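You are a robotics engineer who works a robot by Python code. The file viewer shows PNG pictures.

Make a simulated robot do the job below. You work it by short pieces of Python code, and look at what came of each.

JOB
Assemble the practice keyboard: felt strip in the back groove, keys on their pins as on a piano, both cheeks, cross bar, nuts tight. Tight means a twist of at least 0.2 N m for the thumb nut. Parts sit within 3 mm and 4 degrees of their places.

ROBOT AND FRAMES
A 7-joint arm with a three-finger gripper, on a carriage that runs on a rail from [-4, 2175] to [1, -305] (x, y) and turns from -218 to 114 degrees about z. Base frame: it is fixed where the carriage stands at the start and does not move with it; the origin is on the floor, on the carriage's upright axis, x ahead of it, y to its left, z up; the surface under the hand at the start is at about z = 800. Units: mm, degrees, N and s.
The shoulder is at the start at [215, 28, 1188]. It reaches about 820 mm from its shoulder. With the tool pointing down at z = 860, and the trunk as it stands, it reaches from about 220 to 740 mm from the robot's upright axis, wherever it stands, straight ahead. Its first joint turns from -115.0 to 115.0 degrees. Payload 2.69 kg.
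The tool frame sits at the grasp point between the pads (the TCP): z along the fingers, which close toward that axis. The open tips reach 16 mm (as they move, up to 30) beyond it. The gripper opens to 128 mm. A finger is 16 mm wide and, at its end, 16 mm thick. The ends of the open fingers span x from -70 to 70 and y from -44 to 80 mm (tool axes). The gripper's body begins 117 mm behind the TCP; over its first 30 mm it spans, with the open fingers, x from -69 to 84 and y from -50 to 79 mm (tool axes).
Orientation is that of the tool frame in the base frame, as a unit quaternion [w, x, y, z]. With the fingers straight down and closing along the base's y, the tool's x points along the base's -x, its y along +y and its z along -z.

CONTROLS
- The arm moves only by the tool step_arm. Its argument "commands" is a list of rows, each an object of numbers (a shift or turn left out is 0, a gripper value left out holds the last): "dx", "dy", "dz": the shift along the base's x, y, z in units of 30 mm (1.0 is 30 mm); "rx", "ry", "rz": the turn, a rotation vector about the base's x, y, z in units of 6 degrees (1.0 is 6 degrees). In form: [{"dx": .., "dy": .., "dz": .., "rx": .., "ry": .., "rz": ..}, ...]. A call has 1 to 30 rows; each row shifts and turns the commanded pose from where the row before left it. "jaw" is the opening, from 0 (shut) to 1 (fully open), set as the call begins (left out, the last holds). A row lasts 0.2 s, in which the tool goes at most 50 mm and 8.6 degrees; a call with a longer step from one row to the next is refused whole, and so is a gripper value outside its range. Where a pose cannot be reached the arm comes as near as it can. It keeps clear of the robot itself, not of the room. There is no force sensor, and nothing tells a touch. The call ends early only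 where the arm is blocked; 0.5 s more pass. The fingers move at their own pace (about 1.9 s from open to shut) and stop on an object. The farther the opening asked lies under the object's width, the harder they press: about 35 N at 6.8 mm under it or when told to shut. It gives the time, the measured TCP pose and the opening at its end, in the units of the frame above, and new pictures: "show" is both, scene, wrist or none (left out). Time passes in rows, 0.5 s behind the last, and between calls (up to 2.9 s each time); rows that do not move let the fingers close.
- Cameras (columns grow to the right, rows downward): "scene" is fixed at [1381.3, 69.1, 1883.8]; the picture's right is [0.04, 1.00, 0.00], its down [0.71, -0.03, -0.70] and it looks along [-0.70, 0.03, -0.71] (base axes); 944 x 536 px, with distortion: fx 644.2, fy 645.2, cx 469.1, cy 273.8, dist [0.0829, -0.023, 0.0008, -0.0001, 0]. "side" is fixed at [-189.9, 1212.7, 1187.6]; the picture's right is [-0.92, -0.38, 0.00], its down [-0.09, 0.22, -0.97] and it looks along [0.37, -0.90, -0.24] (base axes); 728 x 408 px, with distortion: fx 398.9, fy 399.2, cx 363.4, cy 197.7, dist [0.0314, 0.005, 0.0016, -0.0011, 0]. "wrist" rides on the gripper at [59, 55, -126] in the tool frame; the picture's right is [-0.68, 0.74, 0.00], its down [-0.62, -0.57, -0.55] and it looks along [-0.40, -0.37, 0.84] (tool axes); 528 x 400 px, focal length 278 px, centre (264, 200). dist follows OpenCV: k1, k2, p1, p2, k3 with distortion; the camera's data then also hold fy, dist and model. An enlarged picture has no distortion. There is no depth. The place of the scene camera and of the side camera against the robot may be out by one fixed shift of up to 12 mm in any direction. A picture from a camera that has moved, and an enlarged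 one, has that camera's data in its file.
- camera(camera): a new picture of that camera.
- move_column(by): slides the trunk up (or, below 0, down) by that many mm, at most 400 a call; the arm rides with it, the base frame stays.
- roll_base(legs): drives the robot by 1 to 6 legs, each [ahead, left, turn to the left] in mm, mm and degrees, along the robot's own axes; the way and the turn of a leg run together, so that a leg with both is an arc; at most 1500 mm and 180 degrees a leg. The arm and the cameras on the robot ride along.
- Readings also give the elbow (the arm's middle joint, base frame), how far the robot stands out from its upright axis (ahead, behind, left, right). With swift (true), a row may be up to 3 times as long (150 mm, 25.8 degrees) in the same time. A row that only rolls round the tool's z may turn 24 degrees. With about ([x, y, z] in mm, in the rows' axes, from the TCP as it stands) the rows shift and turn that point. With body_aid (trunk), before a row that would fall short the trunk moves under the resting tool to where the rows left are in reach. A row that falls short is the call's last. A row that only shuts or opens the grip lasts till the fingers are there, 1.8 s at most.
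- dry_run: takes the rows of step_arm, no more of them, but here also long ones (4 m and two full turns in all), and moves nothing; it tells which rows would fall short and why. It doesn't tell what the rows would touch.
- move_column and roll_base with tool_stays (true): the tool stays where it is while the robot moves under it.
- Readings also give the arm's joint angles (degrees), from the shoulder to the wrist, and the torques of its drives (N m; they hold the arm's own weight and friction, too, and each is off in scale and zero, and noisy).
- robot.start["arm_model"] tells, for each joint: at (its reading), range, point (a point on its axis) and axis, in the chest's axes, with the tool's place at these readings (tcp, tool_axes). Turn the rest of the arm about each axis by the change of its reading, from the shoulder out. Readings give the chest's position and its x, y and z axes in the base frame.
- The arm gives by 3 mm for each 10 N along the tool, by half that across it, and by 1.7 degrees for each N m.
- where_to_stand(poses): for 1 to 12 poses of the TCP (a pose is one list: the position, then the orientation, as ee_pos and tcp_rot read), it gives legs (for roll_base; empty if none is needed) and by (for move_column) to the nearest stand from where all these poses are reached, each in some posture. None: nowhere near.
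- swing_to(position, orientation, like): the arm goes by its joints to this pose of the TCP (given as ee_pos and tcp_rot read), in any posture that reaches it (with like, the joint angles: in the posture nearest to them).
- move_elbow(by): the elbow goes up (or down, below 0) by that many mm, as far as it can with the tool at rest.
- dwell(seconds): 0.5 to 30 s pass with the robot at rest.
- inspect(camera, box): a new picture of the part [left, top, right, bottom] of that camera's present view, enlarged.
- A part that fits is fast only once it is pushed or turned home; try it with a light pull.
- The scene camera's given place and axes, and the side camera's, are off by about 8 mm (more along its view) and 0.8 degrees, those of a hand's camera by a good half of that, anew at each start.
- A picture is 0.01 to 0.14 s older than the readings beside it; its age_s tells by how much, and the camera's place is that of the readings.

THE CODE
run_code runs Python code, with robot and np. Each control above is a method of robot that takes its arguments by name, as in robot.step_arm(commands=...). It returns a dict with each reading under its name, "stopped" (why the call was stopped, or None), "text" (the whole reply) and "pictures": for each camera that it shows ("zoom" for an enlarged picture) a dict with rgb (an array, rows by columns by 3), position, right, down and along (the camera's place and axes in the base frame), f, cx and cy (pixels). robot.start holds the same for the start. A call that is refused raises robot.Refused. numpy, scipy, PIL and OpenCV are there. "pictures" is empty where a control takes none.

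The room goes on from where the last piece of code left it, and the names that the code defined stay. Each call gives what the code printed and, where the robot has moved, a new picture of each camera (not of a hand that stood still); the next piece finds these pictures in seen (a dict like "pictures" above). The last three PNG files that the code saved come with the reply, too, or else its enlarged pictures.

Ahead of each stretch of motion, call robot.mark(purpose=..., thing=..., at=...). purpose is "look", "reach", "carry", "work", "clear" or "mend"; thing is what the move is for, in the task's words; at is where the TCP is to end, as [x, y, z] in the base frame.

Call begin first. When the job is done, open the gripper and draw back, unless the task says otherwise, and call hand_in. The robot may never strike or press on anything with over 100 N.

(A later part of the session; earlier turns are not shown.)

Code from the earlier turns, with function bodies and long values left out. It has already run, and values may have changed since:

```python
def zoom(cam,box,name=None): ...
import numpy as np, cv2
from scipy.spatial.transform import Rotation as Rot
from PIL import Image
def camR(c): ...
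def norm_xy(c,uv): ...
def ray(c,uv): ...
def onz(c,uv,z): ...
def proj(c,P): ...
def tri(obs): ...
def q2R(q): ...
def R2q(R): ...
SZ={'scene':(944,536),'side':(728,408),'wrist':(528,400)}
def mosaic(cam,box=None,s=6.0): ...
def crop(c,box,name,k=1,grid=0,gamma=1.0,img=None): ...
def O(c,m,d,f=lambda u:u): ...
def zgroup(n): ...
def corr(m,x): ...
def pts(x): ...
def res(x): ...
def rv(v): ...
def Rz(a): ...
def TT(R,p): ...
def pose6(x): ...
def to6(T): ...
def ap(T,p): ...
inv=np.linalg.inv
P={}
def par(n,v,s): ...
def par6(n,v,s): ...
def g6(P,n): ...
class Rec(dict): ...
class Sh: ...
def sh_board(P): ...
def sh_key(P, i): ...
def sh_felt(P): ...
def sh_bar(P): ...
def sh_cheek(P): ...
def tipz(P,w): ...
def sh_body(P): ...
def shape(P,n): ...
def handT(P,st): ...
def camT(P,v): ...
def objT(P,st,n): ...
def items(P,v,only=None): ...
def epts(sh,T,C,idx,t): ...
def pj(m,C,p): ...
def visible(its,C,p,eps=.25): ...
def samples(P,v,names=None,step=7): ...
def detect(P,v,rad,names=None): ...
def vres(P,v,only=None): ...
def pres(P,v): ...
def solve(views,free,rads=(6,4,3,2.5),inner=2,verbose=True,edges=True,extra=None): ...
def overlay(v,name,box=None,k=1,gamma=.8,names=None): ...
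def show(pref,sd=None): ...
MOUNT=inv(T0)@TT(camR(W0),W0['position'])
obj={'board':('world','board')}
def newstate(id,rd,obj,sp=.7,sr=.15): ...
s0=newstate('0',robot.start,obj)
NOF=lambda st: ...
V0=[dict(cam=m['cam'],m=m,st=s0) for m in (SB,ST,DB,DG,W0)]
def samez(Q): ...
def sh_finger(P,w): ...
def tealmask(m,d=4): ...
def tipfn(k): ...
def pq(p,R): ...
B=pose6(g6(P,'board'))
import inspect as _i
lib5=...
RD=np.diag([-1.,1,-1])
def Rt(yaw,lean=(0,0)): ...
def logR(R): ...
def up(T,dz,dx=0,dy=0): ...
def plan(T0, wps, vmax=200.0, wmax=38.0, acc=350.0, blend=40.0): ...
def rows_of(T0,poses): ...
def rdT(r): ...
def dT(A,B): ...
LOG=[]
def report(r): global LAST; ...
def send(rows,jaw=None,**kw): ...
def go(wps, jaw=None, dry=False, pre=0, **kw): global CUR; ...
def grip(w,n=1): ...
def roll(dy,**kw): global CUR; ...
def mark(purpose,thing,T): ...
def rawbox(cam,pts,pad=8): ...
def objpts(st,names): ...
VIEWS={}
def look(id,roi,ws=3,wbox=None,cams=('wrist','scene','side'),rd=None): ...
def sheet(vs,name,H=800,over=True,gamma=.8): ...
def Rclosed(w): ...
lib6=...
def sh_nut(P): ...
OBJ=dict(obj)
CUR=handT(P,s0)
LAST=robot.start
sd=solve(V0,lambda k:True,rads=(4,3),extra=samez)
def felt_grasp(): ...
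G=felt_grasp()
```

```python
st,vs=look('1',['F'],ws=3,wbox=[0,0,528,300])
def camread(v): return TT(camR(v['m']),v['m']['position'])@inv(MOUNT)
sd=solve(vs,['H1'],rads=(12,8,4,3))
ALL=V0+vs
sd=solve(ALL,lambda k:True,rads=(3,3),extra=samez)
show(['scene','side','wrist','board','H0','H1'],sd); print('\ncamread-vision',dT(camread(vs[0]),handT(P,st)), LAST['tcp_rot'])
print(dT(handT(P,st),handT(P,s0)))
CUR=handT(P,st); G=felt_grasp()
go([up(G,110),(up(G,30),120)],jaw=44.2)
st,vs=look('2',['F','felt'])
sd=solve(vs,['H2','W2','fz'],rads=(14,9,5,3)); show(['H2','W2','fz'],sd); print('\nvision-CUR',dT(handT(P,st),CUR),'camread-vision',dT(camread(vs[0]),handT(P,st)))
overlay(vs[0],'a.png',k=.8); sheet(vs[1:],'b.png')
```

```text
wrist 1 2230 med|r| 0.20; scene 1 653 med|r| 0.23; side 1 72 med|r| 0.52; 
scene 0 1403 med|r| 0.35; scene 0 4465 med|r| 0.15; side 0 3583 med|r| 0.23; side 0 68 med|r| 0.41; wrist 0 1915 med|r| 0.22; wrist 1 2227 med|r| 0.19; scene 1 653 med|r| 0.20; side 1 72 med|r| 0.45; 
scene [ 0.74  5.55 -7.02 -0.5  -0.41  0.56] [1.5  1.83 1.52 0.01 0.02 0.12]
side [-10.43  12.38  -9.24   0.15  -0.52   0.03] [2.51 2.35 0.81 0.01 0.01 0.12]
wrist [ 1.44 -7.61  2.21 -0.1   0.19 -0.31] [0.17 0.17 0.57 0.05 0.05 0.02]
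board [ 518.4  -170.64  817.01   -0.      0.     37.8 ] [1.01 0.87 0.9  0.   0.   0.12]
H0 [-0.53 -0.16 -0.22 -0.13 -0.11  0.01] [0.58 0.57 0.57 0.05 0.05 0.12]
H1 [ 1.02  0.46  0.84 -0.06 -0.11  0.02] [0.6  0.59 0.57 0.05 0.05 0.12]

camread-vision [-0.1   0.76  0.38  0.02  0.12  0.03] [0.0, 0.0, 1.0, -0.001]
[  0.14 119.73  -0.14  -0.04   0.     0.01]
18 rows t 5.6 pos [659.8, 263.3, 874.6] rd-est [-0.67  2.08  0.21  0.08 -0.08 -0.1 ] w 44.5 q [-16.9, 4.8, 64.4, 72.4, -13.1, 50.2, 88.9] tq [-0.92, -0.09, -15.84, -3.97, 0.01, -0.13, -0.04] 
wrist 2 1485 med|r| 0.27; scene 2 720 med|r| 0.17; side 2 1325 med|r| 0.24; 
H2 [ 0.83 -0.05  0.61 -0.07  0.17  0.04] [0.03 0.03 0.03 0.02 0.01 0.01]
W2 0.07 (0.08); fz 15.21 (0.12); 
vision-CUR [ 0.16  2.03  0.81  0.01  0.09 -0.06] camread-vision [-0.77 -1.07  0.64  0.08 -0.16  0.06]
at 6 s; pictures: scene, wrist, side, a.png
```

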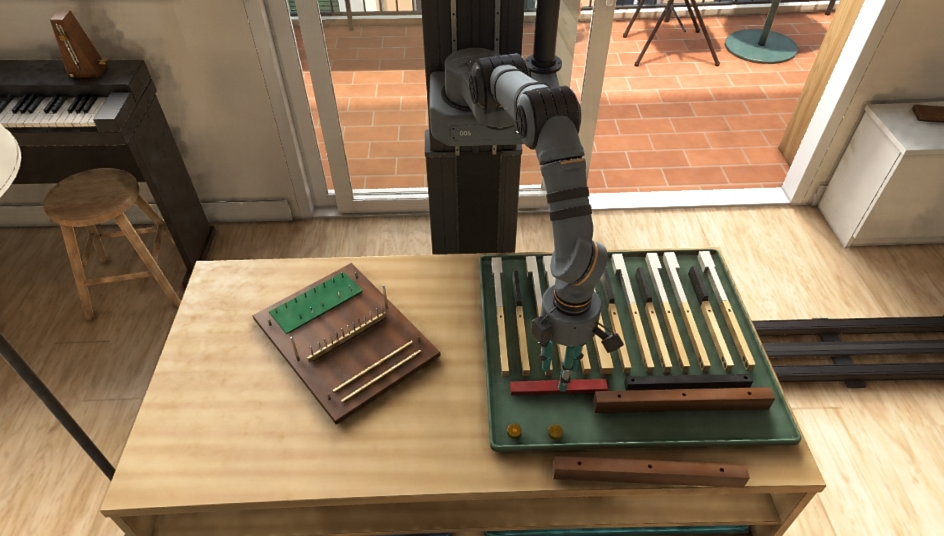

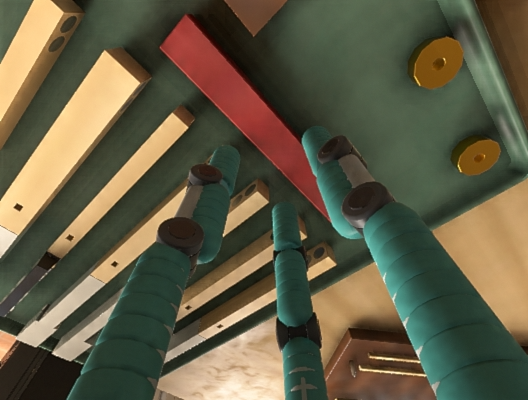

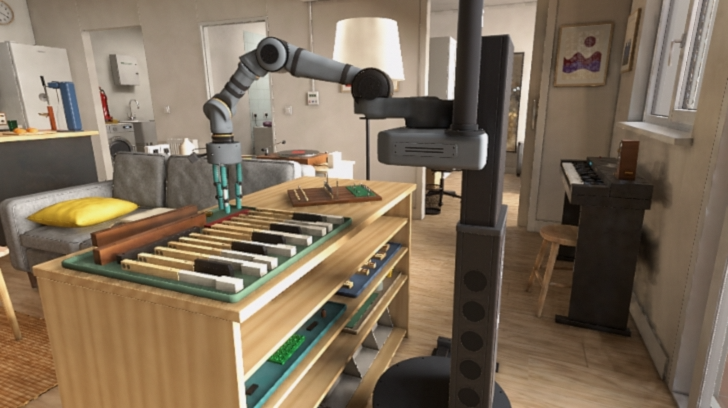

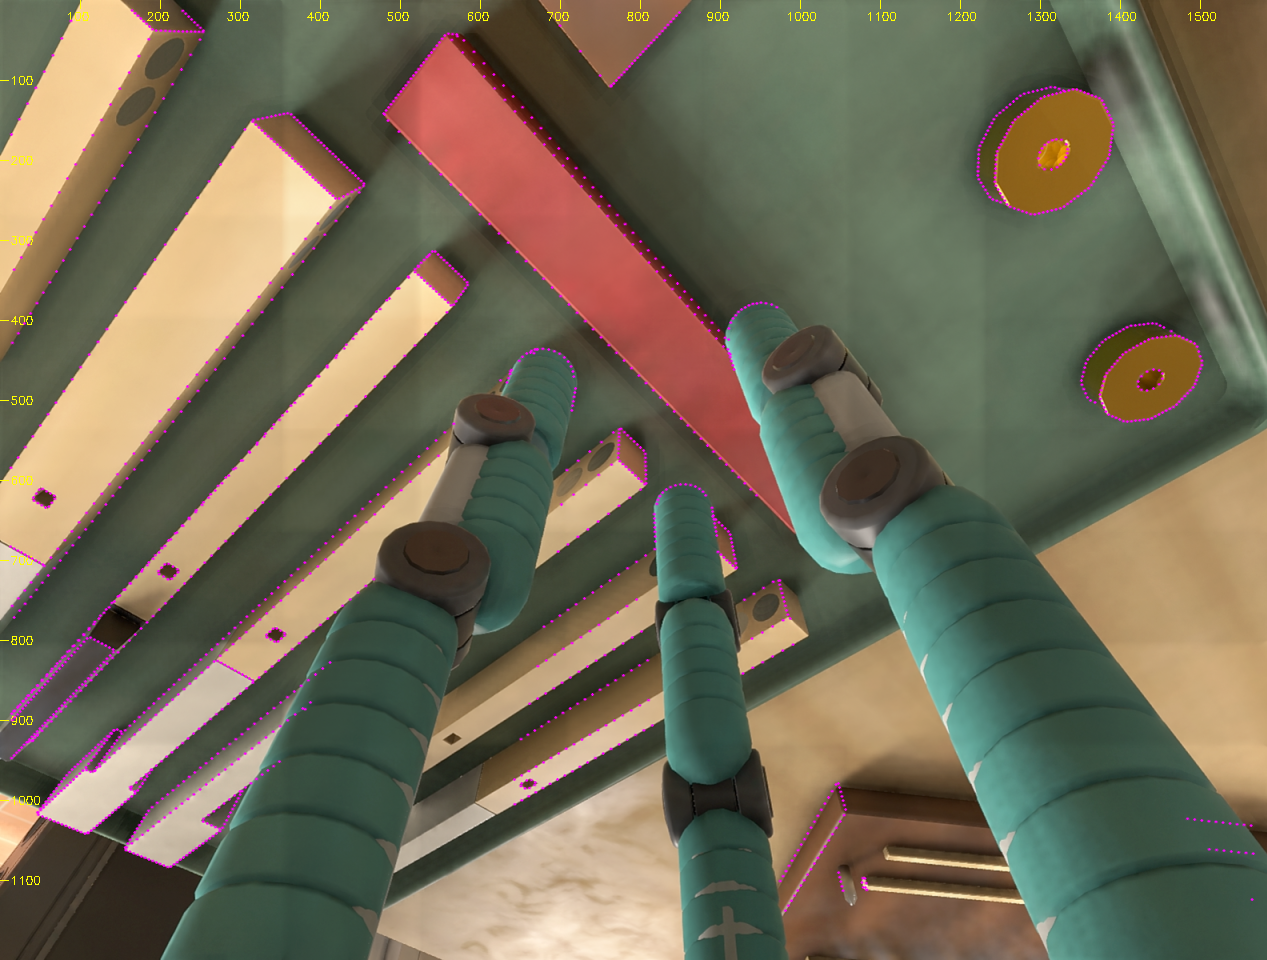

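```python
lib7='''
def sh_finger(P,w):
    s=Sh(); R=w/2+8+P['fdr']; z=tipz(P,w); r=P['fr']
    s.e((0,R,z-17),(0,R,z-3),1,r); s.e((0,R,z-17),(0,R,z-3),1,-r)
    s.ring(0,R,z-.6,r-.7,n=16,w=.5)
    for a,b in((.96,.25),(.85,.5),(.7,.7),(.5,.85),(.25,.96)): s.occ(-a*7.9,a*7.9,R-b*7.9,R+b*7.9,z-40,z-1.6)
    s.occ(-6,6,R+4,R+11,z-40,z-24)
    s.occ(-8,8,R-8,R+13,z-85,z-38)
    for zz in(z-39,z-82): s.occ(-11.5,11.5,R-1,R+12,zz-7,zz+7)
    for k in range(8):
        q=(k+.5)/8; rr=R+3+(37-R-3)*q; zz=z-82+(-122-(z-82))*q; s.occ(-8.5,8.5,rr-9,rr+9,zz-5,zz+5)
    return s
'''
open('lib7.py','w').write(lib7); exec(lib7)
P['fz']=15.9; par('fL',70,5); par('fR0',29,4)
ALL+=vs
sd=solve(ALL,lambda k:True,rads=(5,3,3),extra=samez)
show(['scene','side','wrist','board','H0','H1','H2','felt_0','fz','fL','fR0','fdr','fr','eW','eH','W2','pitch'],sd)
print([round(tipz(P,w),2) for w in (20,36,44)])
CUR=handT(P,st); G=felt_grasp(); print(dT(G,CUR))
go([(up(G,16),60,6),(G,40)])
grip(0)
st,vs=look('3',['F','felt'])
par6('felt_1',g6(P,'felt_0'),[2,2,2,2,2,2]); st['obj']['felt']=('world','felt_1')
sd=solve(vs,['H3','W3','felt_1'],rads=(12,8,5,3)); show(['H3','W3','felt_0','felt_1'],sd); print('\nvision-CUR',dT(handT(P,st),CUR))
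overlay(vs[0],'a.png',k=.8)
```

```text
scene 0 1413 med|r| 0.34; scene 0 4463 med|r| 0.15; side 0 3575 med|r| 0.24; side 0 68 med|r| 0.41; wrist 0 1942 med|r| 0.23; wrist 1 2272 med|r| 0.19; scene 1 653 med|r| 0.21; side 1 72 med|r| 0.47; wrist 2 1581 med|r| 0.22; scene 2 720 med|r| 0.14; side 2 1326 med|r| 0.23; 
scene [ 0.63  5.63 -6.92 -0.5  -0.42  0.56] [1.35 1.6  1.49 0.01 0.01 0.11]
side [-10.78  12.54  -9.32   0.16  -0.52   0.03] [2.27 2.16 0.77 0.01 0.01 0.11]
wrist [ 1.52 -7.62  2.19 -0.11  0.18 -0.32] [0.16 0.16 0.56 0.05 0.05 0.02]
board [ 518.24 -170.72  816.92   -0.      0.     37.8 ] [0.91 0.8  0.79 0.   0.   0.11]
H0 [-0.74 -0.13 -0.36 -0.14 -0.11  0.01] [0.51 0.5  0.5  0.05 0.05 0.11]
H1 [ 0.83  0.47  0.7  -0.06 -0.1   0.02] [0.52 0.51 0.51 0.05 0.05 0.11]
H2 [ 0.64 -0.06  0.44 -0.06  0.17  0.04] [0.51 0.52 0.56 0.05 0.05 0.11]
felt_0 [666.84 261.25 808.92  -0.    -0.     0.12] [0.52 0.52 0.78 0.   0.   0.12]
fz 15.87 (0.49); fL 70.57 (4.62); fR0 30.09 (1.54); fdr 0.13 (0.15); fr 7.96 (0.02); eW 23.06 (0.10); eH 12.58 (0.11); W2 0.03 (0.27); pitch 23.49 (0.04); [np.float64(28.62), np.float64(29.55), np.float64(29.66)]
[ -0.11  -2.   -31.57  -0.02  -0.09   0.08]
5 rows t 7.0 pos [659.3, 258.5, 843.0] rd-est [-1.03 -2.74 -0.47  0.08 -0.08 -0.12] w 44.5 q [-16.8, 5.0, 69.0, 70.6, -12.1, 46.9, 89.4] tq [-0.87, -0.06, -17.0, -3.64, 0.01, -0.16, -0.05] 
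t 7.8 pos [660.9, 257.5, 843.7] rd-est [ 0.57 -3.74  0.23  0.08 -0.08 -0.12] w 37.1 q [-16.8, 5.0, 68.9, 70.7, -12.1, 46.8, 89.4] tq [-1.12, -0.71, -16.3, -4.41, -0.08, 0.04, -0.03] 
wrist 3 1301 med|r| 0.21; scene 3 667 med|r| 0.32; side 3 1334 med|r| 0.27; 
H3 [-0.48  1.6   0.69 -0.04  0.08  0.06] [0.02 0.02 0.03 0.02 0.01 0.01]
W3 -0.91 (0.08); felt_0 [666.84 261.25 808.92  -0.    -0.     0.12] 
felt_1 [666.98 260.18 808.94  -0.06  -1.07   0.96] [0.13 0.06 0.14 0.1  0.5  0.08]

vision-CUR [ 0.09 -2.14  0.92  0.04  0.   -0.06]
at 8 s; pictures: scene, wrist, side, a.png
```

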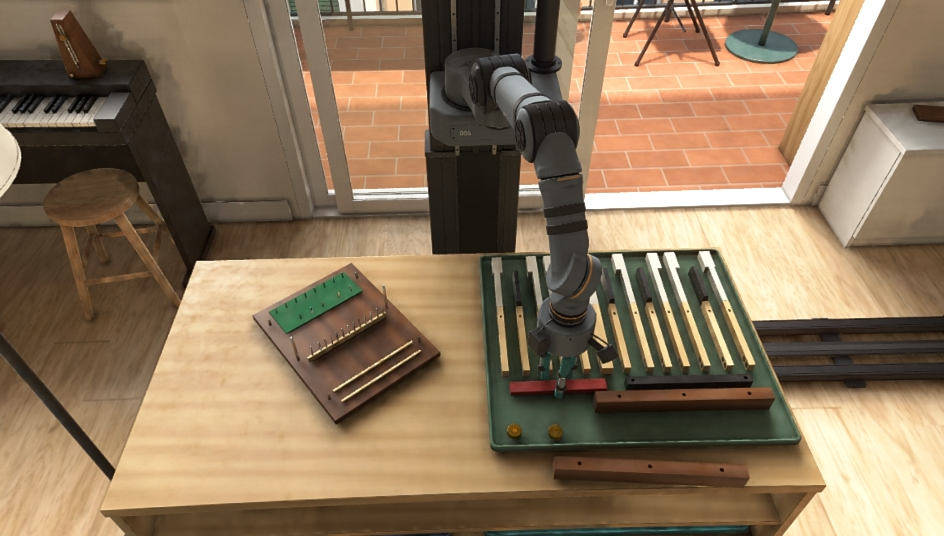

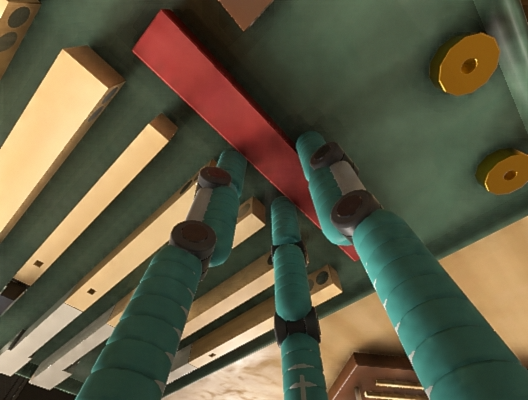

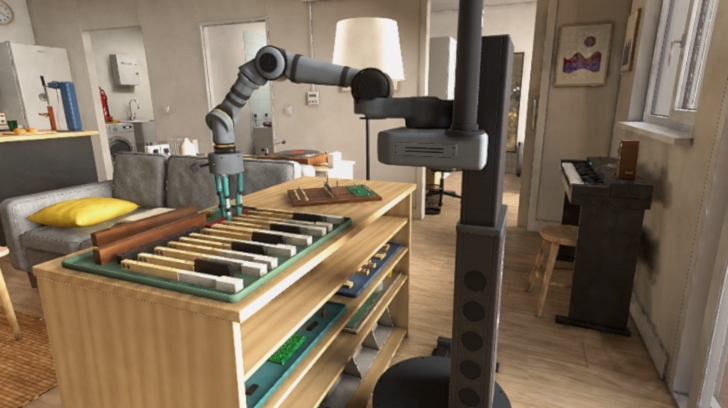

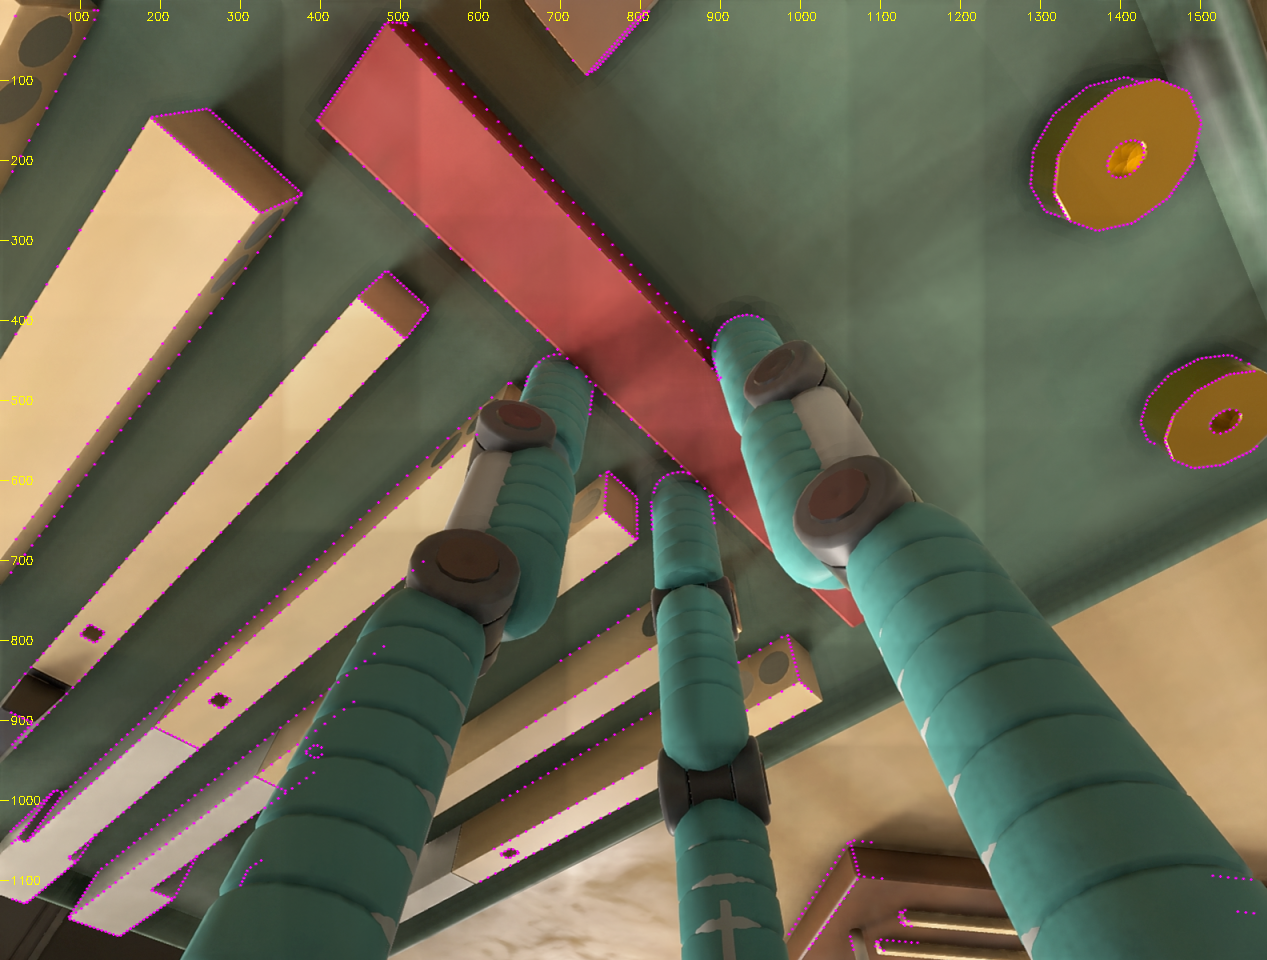

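```python
CMDOFF=np.zeros(6)   # estimate minus the plain sum of all rows sent
CMDOFF+=np.array([0.16,2.03,0.81,0.01,0.09,-0.06])
def adopt(st):
    global CUR,CMDOFF
    d=dT(handT(P,st),CUR); CMDOFF=CMDOFF+d; CUR=handT(P,st); print('vision-CUR',d,'true-cmd',CMDOFF)
def attach(n,pn,st,sg=[1,1,1,1.5,1.5,1]):
    # pose in a frame that is the tool frame flipped upright
    Tt=inv(handT(P,st)@TT(RD,[0,0,0]))@objT(P,st,n); par6(pn,to6(Tt),sg); OBJ[n]=('tool',pn)
def objT(P,st,n):
    fr,pn=st['obj'][n]; T=pose6(g6(P,pn))
    if fr=='world': return T
    if fr=='tool': return handT(P,st)@FL@T
    return objT(P,st,fr)@T
FL=TT(RD,[0,0,0])
def BT(): return pose6(g6(P,OBJ['board'][1]))
def tool_for(n,Tb): return BT()@Tb@inv(FL@pose6(g6(P,OBJ[n][1])))
def inboard(st,n): return to6(inv(objT(P,st,'board'))@objT(P,st,n))
adopt(st); attach('felt','felt_h',st); show(['felt_h'])
gu=(P['g0']+P['g1'])/2
Tp=tool_for('felt',pose6([gu,0,0,0,0,0]))
mark('carry','felt strip',Tp)
go([(up(CUR,62),120,30),(up(Tp,54),200,30),(up(Tp,11),80)])
st,vs=look('4',['F','board'])
sd=solve(vs,['H4','W4','felt_h'],rads=(14,9,5,3)); show(['H4','W4','felt_h'],sd); print('\nvision-CUR',dT(handT(P,st),CUR), inboard(st,'felt'),gu)
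overlay(vs[0],'a.png',k=.8)
```

```text
vision-CUR [ 0.09 -2.14  0.92  0.04  0.   -0.06] true-cmd [ 0.25 -0.11  1.73  0.05  0.09 -0.12]
felt_h [ -1.04   6.57 -35.45  -0.1   -1.07  90.9 ] 
17 rows t 11.6 pos [614.3, -95.8, 862.2] rd-est [ 0.04  1.7  -1.29  0.07 -0.14  0.02] w 37.1 q [14.0, 9.4, 63.2, 79.5, -12.6, 43.9, 19.3] tq [-0.99, -0.51, -15.88, -3.74, -0.02, -0.06, -0.04] 
wrist 4 1020 med|r| 0.29; scene 4 1036 med|r| 0.34; side 4 830 med|r| 0.32; 
H4 [ 0.17  0.24  0.35 -0.11  0.03 -0.04] [0.04 0.04 0.13 0.05 0.05 0.01]
W4 -1.15 (0.08); felt_h [ -1.03   6.43 -35.67  -0.14  -0.64  90.92] [0.08 0.17 0.27 0.15 0.56 0.09]

vision-CUR [ 0.21  1.94 -0.94 -0.04 -0.11 -0.02] [127.92   1.34   9.85  -0.14   0.37   0.01] 126.66937037653656
at 12 s; pictures: scene, wrist, side, a.png
```

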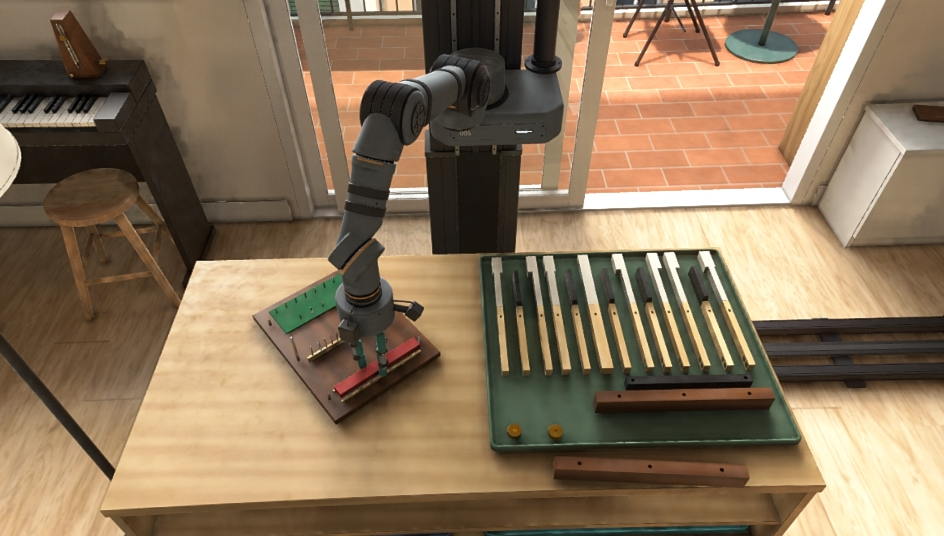

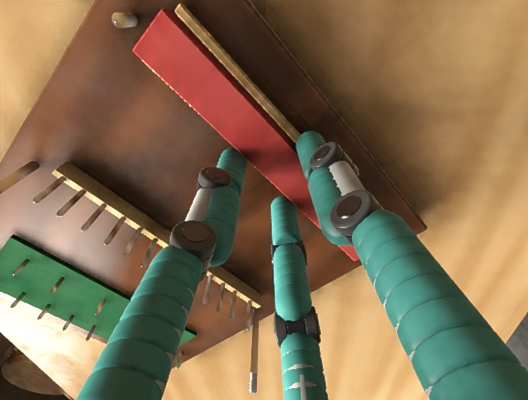

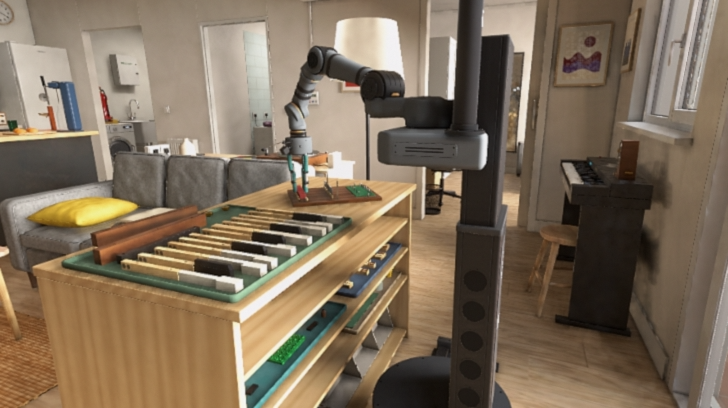

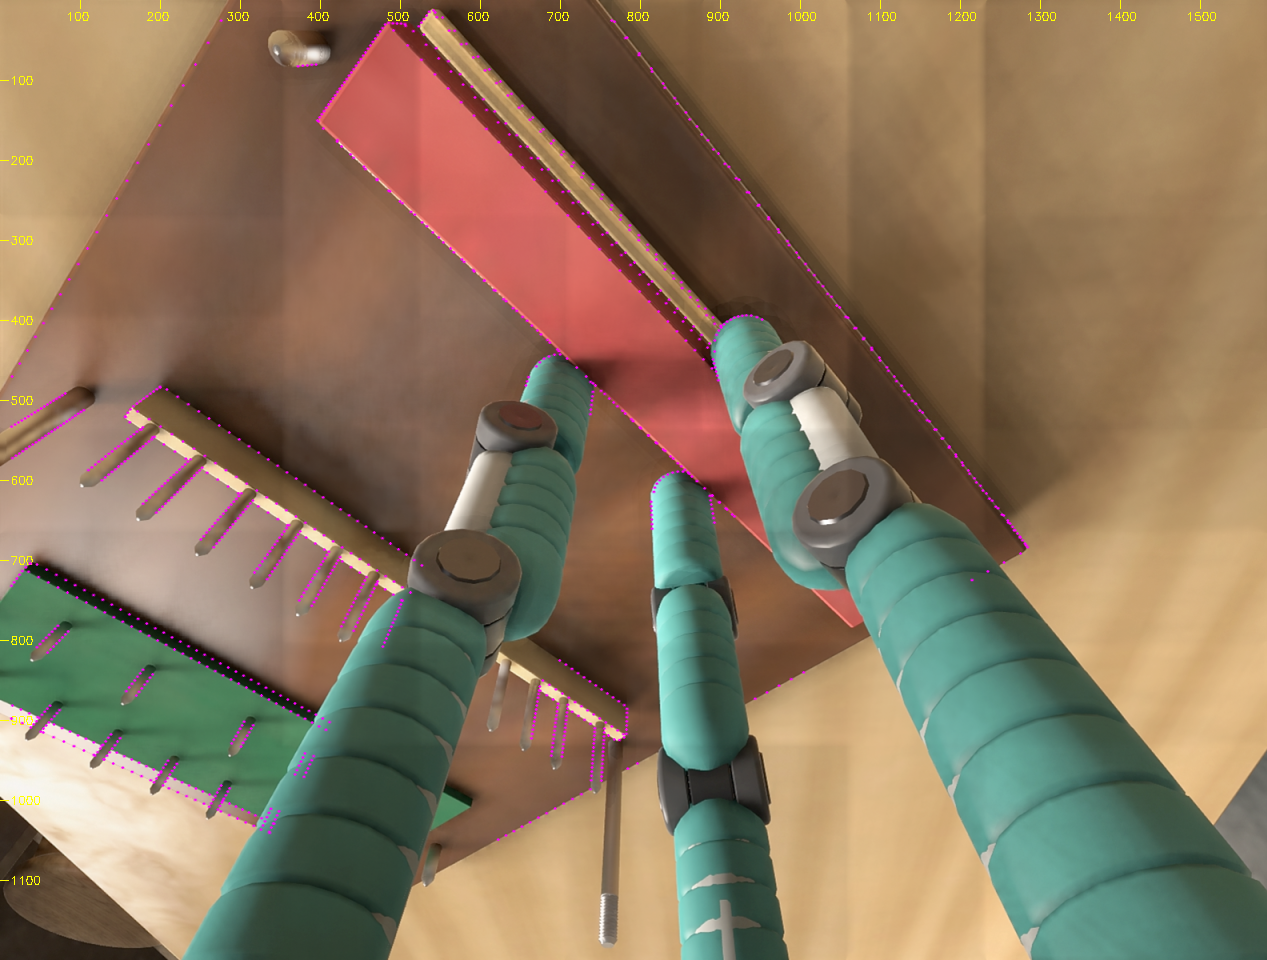

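```python
def _cyl(s,x,y,z0,z1,r,w=1,zo=None):
    s.e((x,y,z0),(x,y,z1),w,r); s.e((x,y,z0),(x,y,z1),w,-r)
    q=r*.7+.2; s.occ(x-q,x+q,y-q,y+q,z0,z1 if zo is None else zo)
Sh.cyl=_cyl
ALL+=VIEWS['3']+vs
sd=solve(ALL,lambda k:True,rads=(4,3),extra=samez,verbose=False)
show(['wrist','board','felt_h']+'sv sr du dr wu v0 ku pu pr rw rh g0 g1 gw gh eH eW fh'.split(),sd); print()
adopt(st); print(inboard(st,'felt'))
gu=(P['g0']+P['g1'])/2
Tp=tool_for('felt',pose6([gu+.6,.6,0.0,0,0,0]))
Tp[:3,:3]=CUR[:3,:3]
go([(Tp,25)])
st,vs=look('5',['F','board'])
sd=solve(vs,['H5','W5'],rads=(14,9,5,3)); adopt(st); print(inboard(st,'felt'),gu)
overlay(vs[0],'a.png',k=.8)
```

```text
wrist [ 1.56 -7.6   2.05 -0.1   0.15 -0.32] [0.14 0.15 0.49 0.05 0.05 0.02]
board [ 518.19 -170.88  816.98    0.      0.     37.78] [0.66 0.62 0.61 0.   0.   0.08]
felt_h [ -1.05   6.45 -35.64  -0.14  -0.93  90.92] [0.09 0.18 0.5  0.16 0.6  0.1 ]
sv 107.40 (0.14); sr 2.92 (0.03); du 119.90 (0.16); dr 2.97 (0.03); wu -137.99 (0.19); v0 -0.01 (0.04); ku -91.04 (0.14); pu 16.98 (0.06); pr 1.75 (0.01); rw 2.33 (0.07); rh 12.92 (0.14); g0 111.62 (0.17); g1 141.56 (0.20); gw 2.10 (0.04); gh 4.57 (0.13); eH 12.60 (0.10); eW 23.14 (0.08); fh 3.64 (0.19); 
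vision-CUR [ 0.11  1.74 -1.05 -0.03 -0.13 -0.04] true-cmd [ 0.36  1.63  0.68  0.02 -0.04 -0.16]
[127.89   1.39   9.72  -0.14   0.05   0.  ]
3 rows t 12.4 pos [612.4, -96.3, 855.8] rd-est [-1.93  0.61  3.09  0.35 -0.26  0.01] w 37.1 q [14.3, 9.3, 64.4, 78.5, -12.1, 43.7, 18.8] tq [-0.72, -1.0, -11.58, -3.19, 0.1, -0.55, -0.04] 
wrist 5 1081 med|r| 0.24; scene 5 1033 med|r| 0.37; side 5 826 med|r| 0.32; 
vision-CUR [-0.28  0.39  4.75  0.26 -0.12 -0.03] true-cmd [ 0.07  2.02  5.43  0.28 -0.16 -0.19]
[127.33   1.07   4.77  -0.01  -0.2   -0.03] 126.58591657217067
at 12 s; pictures: scene, wrist, side, a.png
```

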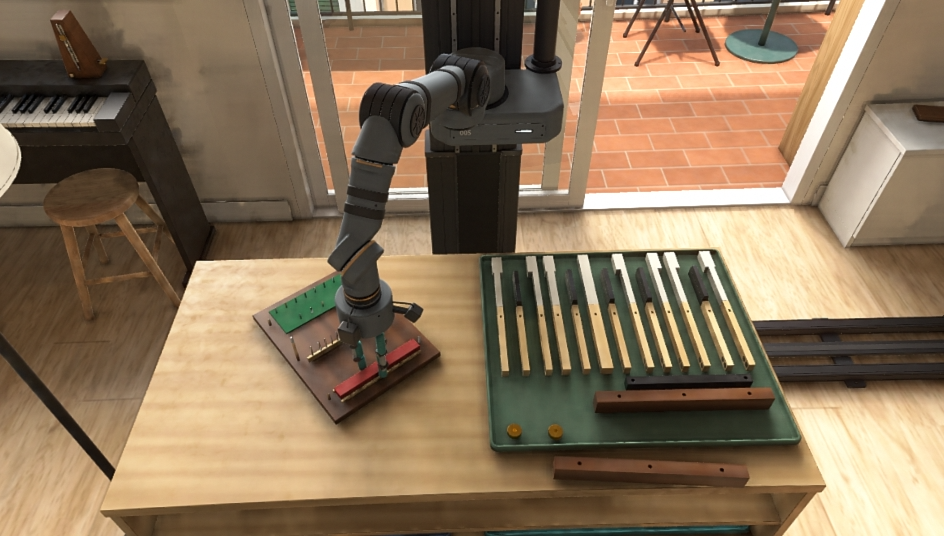

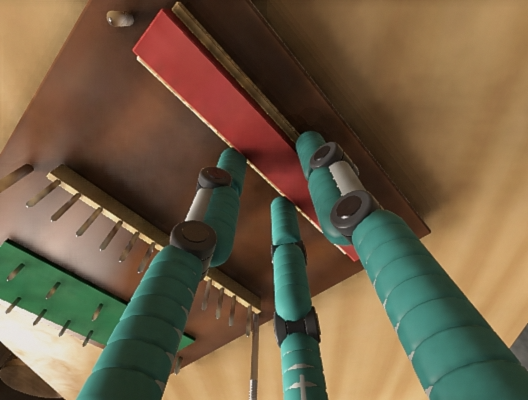

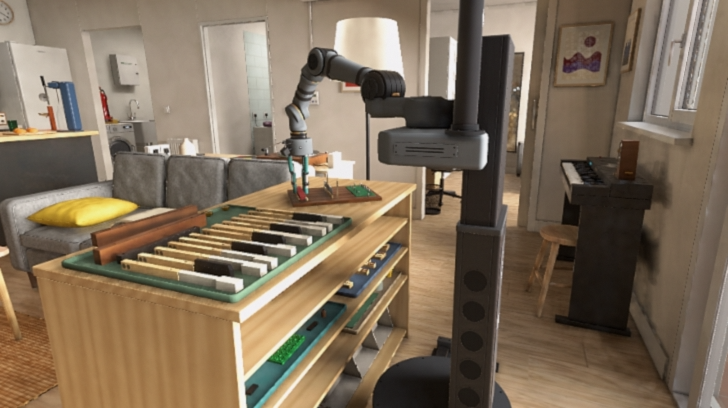

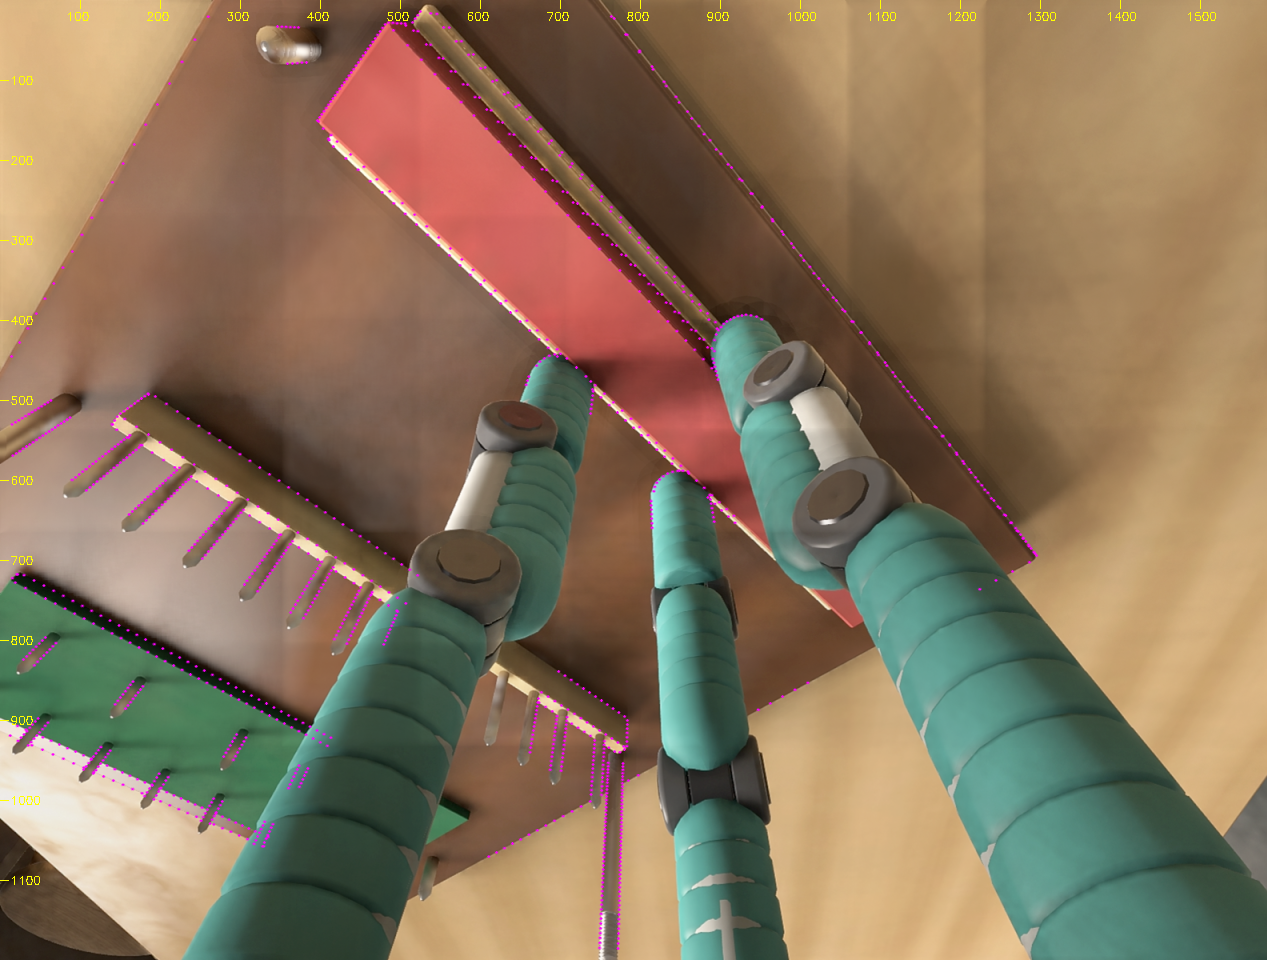

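```python
mark('mend','felt strip',Tp)
# commanded pose is 4.75 below the true one; go back to the free estimate
CUR=Tp.copy(); CMDOFF=np.array([0.36,1.63,0.68,0.02,-0.04,-0.16])
B=BT(); T1=up(CUR,5.0); T1[:3,3]+=B[:3,:3]@[-.6,-.6,0]
go([(T1,25)])
st,vs=look('6',['F','board'])
sd=solve(vs,['H6','W6'],rads=(14,9,5,3)); adopt(st); print(inboard(st,'felt'),gu)
overlay(vs[0],'a.png',[300,0,1000,500],k=2)
```

```text
2 rows t 13.3 pos [613.8, -97.9, 858.3] rd-est [-0.43 -0.15  0.59  0.25  0.04 -0.1 ] w 37.1 q [14.3, 9.4, 64.2, 78.7, -12.6, 43.8, 19.1] tq [-0.61, -0.45, -16.08, -4.01, -0.13, 0.0, -0.06] 
wrist 6 1081 med|r| 0.27; scene 6 1023 med|r| 0.33; side 6 830 med|r| 0.33; 
vision-CUR [-0.04  0.16 -0.12  0.13  0.01 -0.09] true-cmd [ 0.32  1.79  0.56  0.15 -0.03 -0.25]
[126.67   0.12   4.88  -0.04  -0.02  -0.09] 126.58591657217067
at 13 s; pictures: scene, wrist, side, a.png
```

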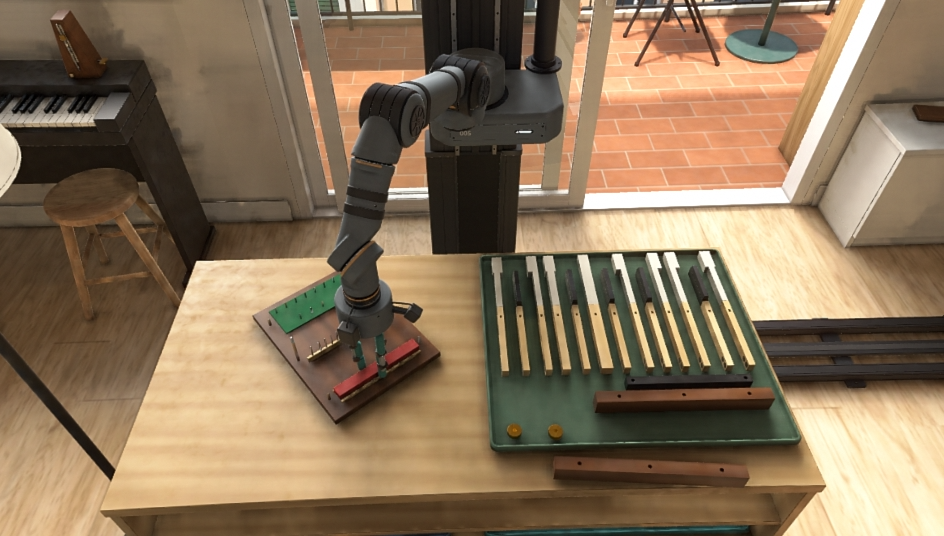

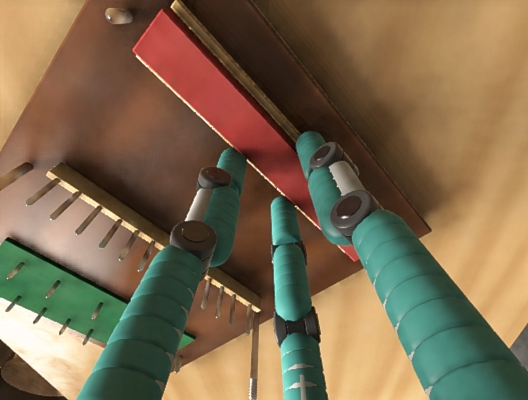

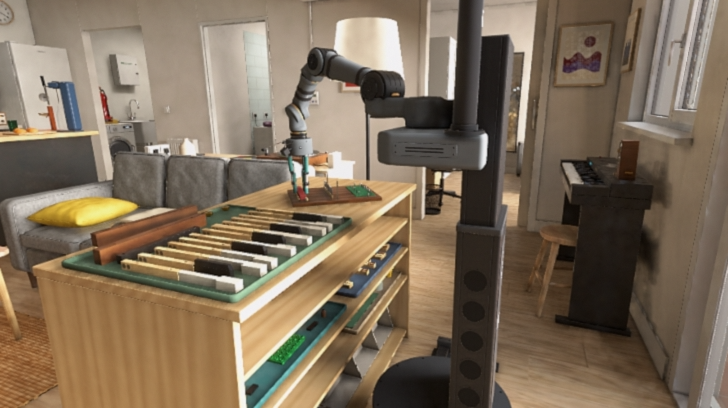

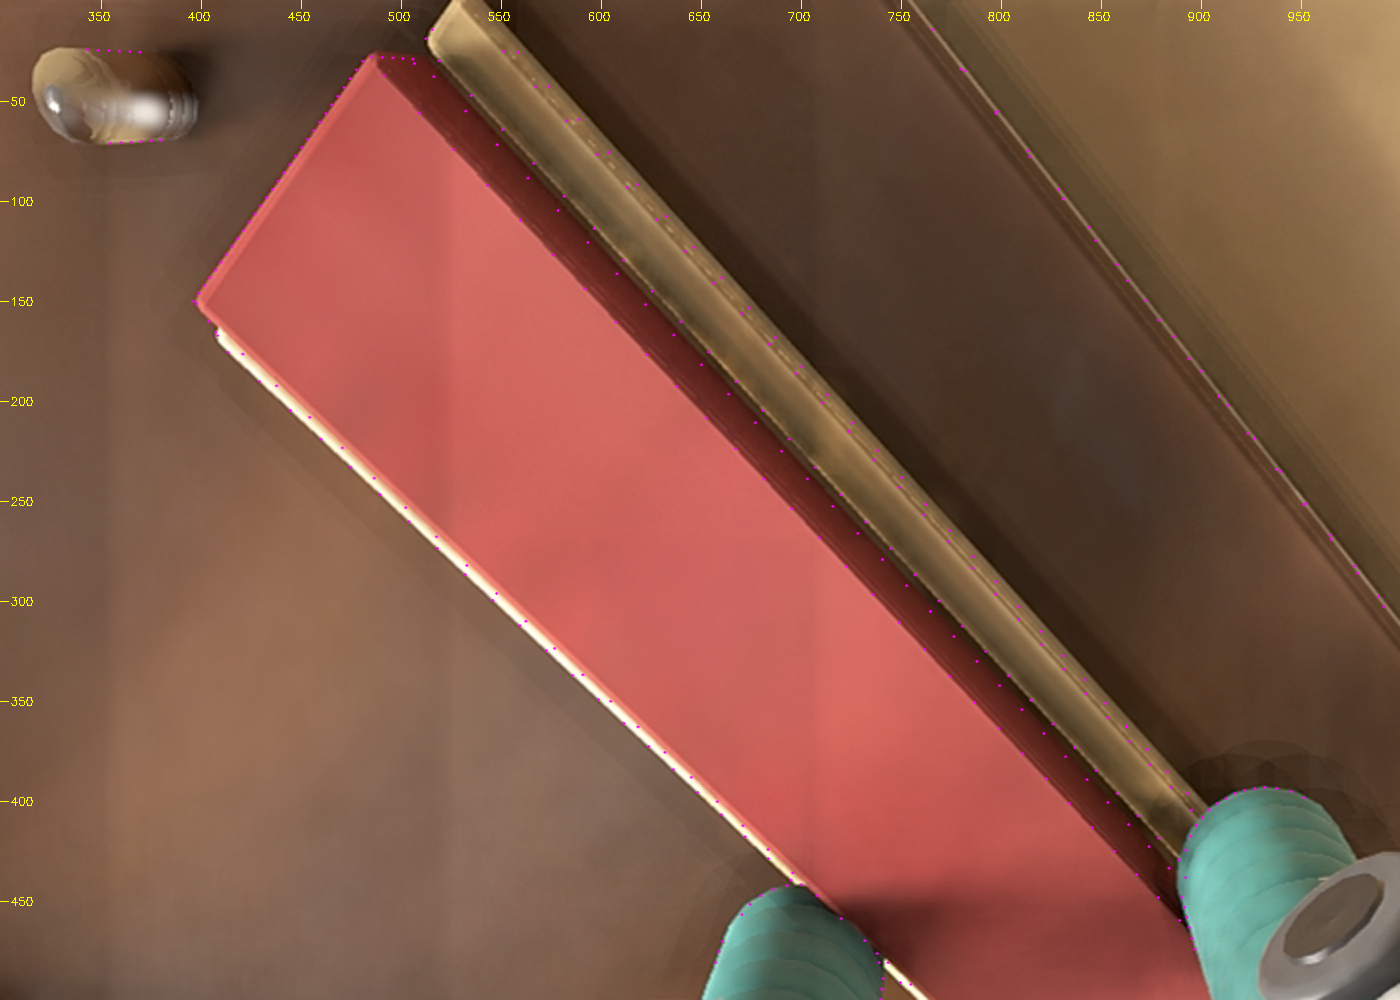

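```python
mark('carry','felt strip',Tp)
go([(up(CUR,-4.9),15)])
st,vs=look('7',['F','board'],cams=('wrist','scene'))
sd=solve(vs,['H7','W7'],rads=(14,9,5,3)); adopt(st); print(inboard(st,'felt'),gu)
```

```text
2 rows t 14.1 pos [614.7, -97.9, 852.1] rd-est [ 0.51 -0.31 -0.59  0.02 -0.17  0.25] w 37.1 q [14.3, 9.4, 64.8, 78.7, -12.2, 43.0, 18.9] tq [0.3, -0.76, -15.45, -3.26, -0.09, 0.19, -0.04] 
wrist 7 1058 med|r| 0.29; scene 7 1022 med|r| 0.36; 
vision-CUR [-0.17 -0.31  0.1  -0.02 -0.08  0.23] true-cmd [ 0.15  1.48  0.66  0.13 -0.1  -0.01]
[126.37  -0.04   0.09  -0.1   -0.07   0.15] 126.58591657217067
at 14 s; pictures: scene, wrist, side, 231_zoom.png, 232_zoom.png, 233_zoom.png
```

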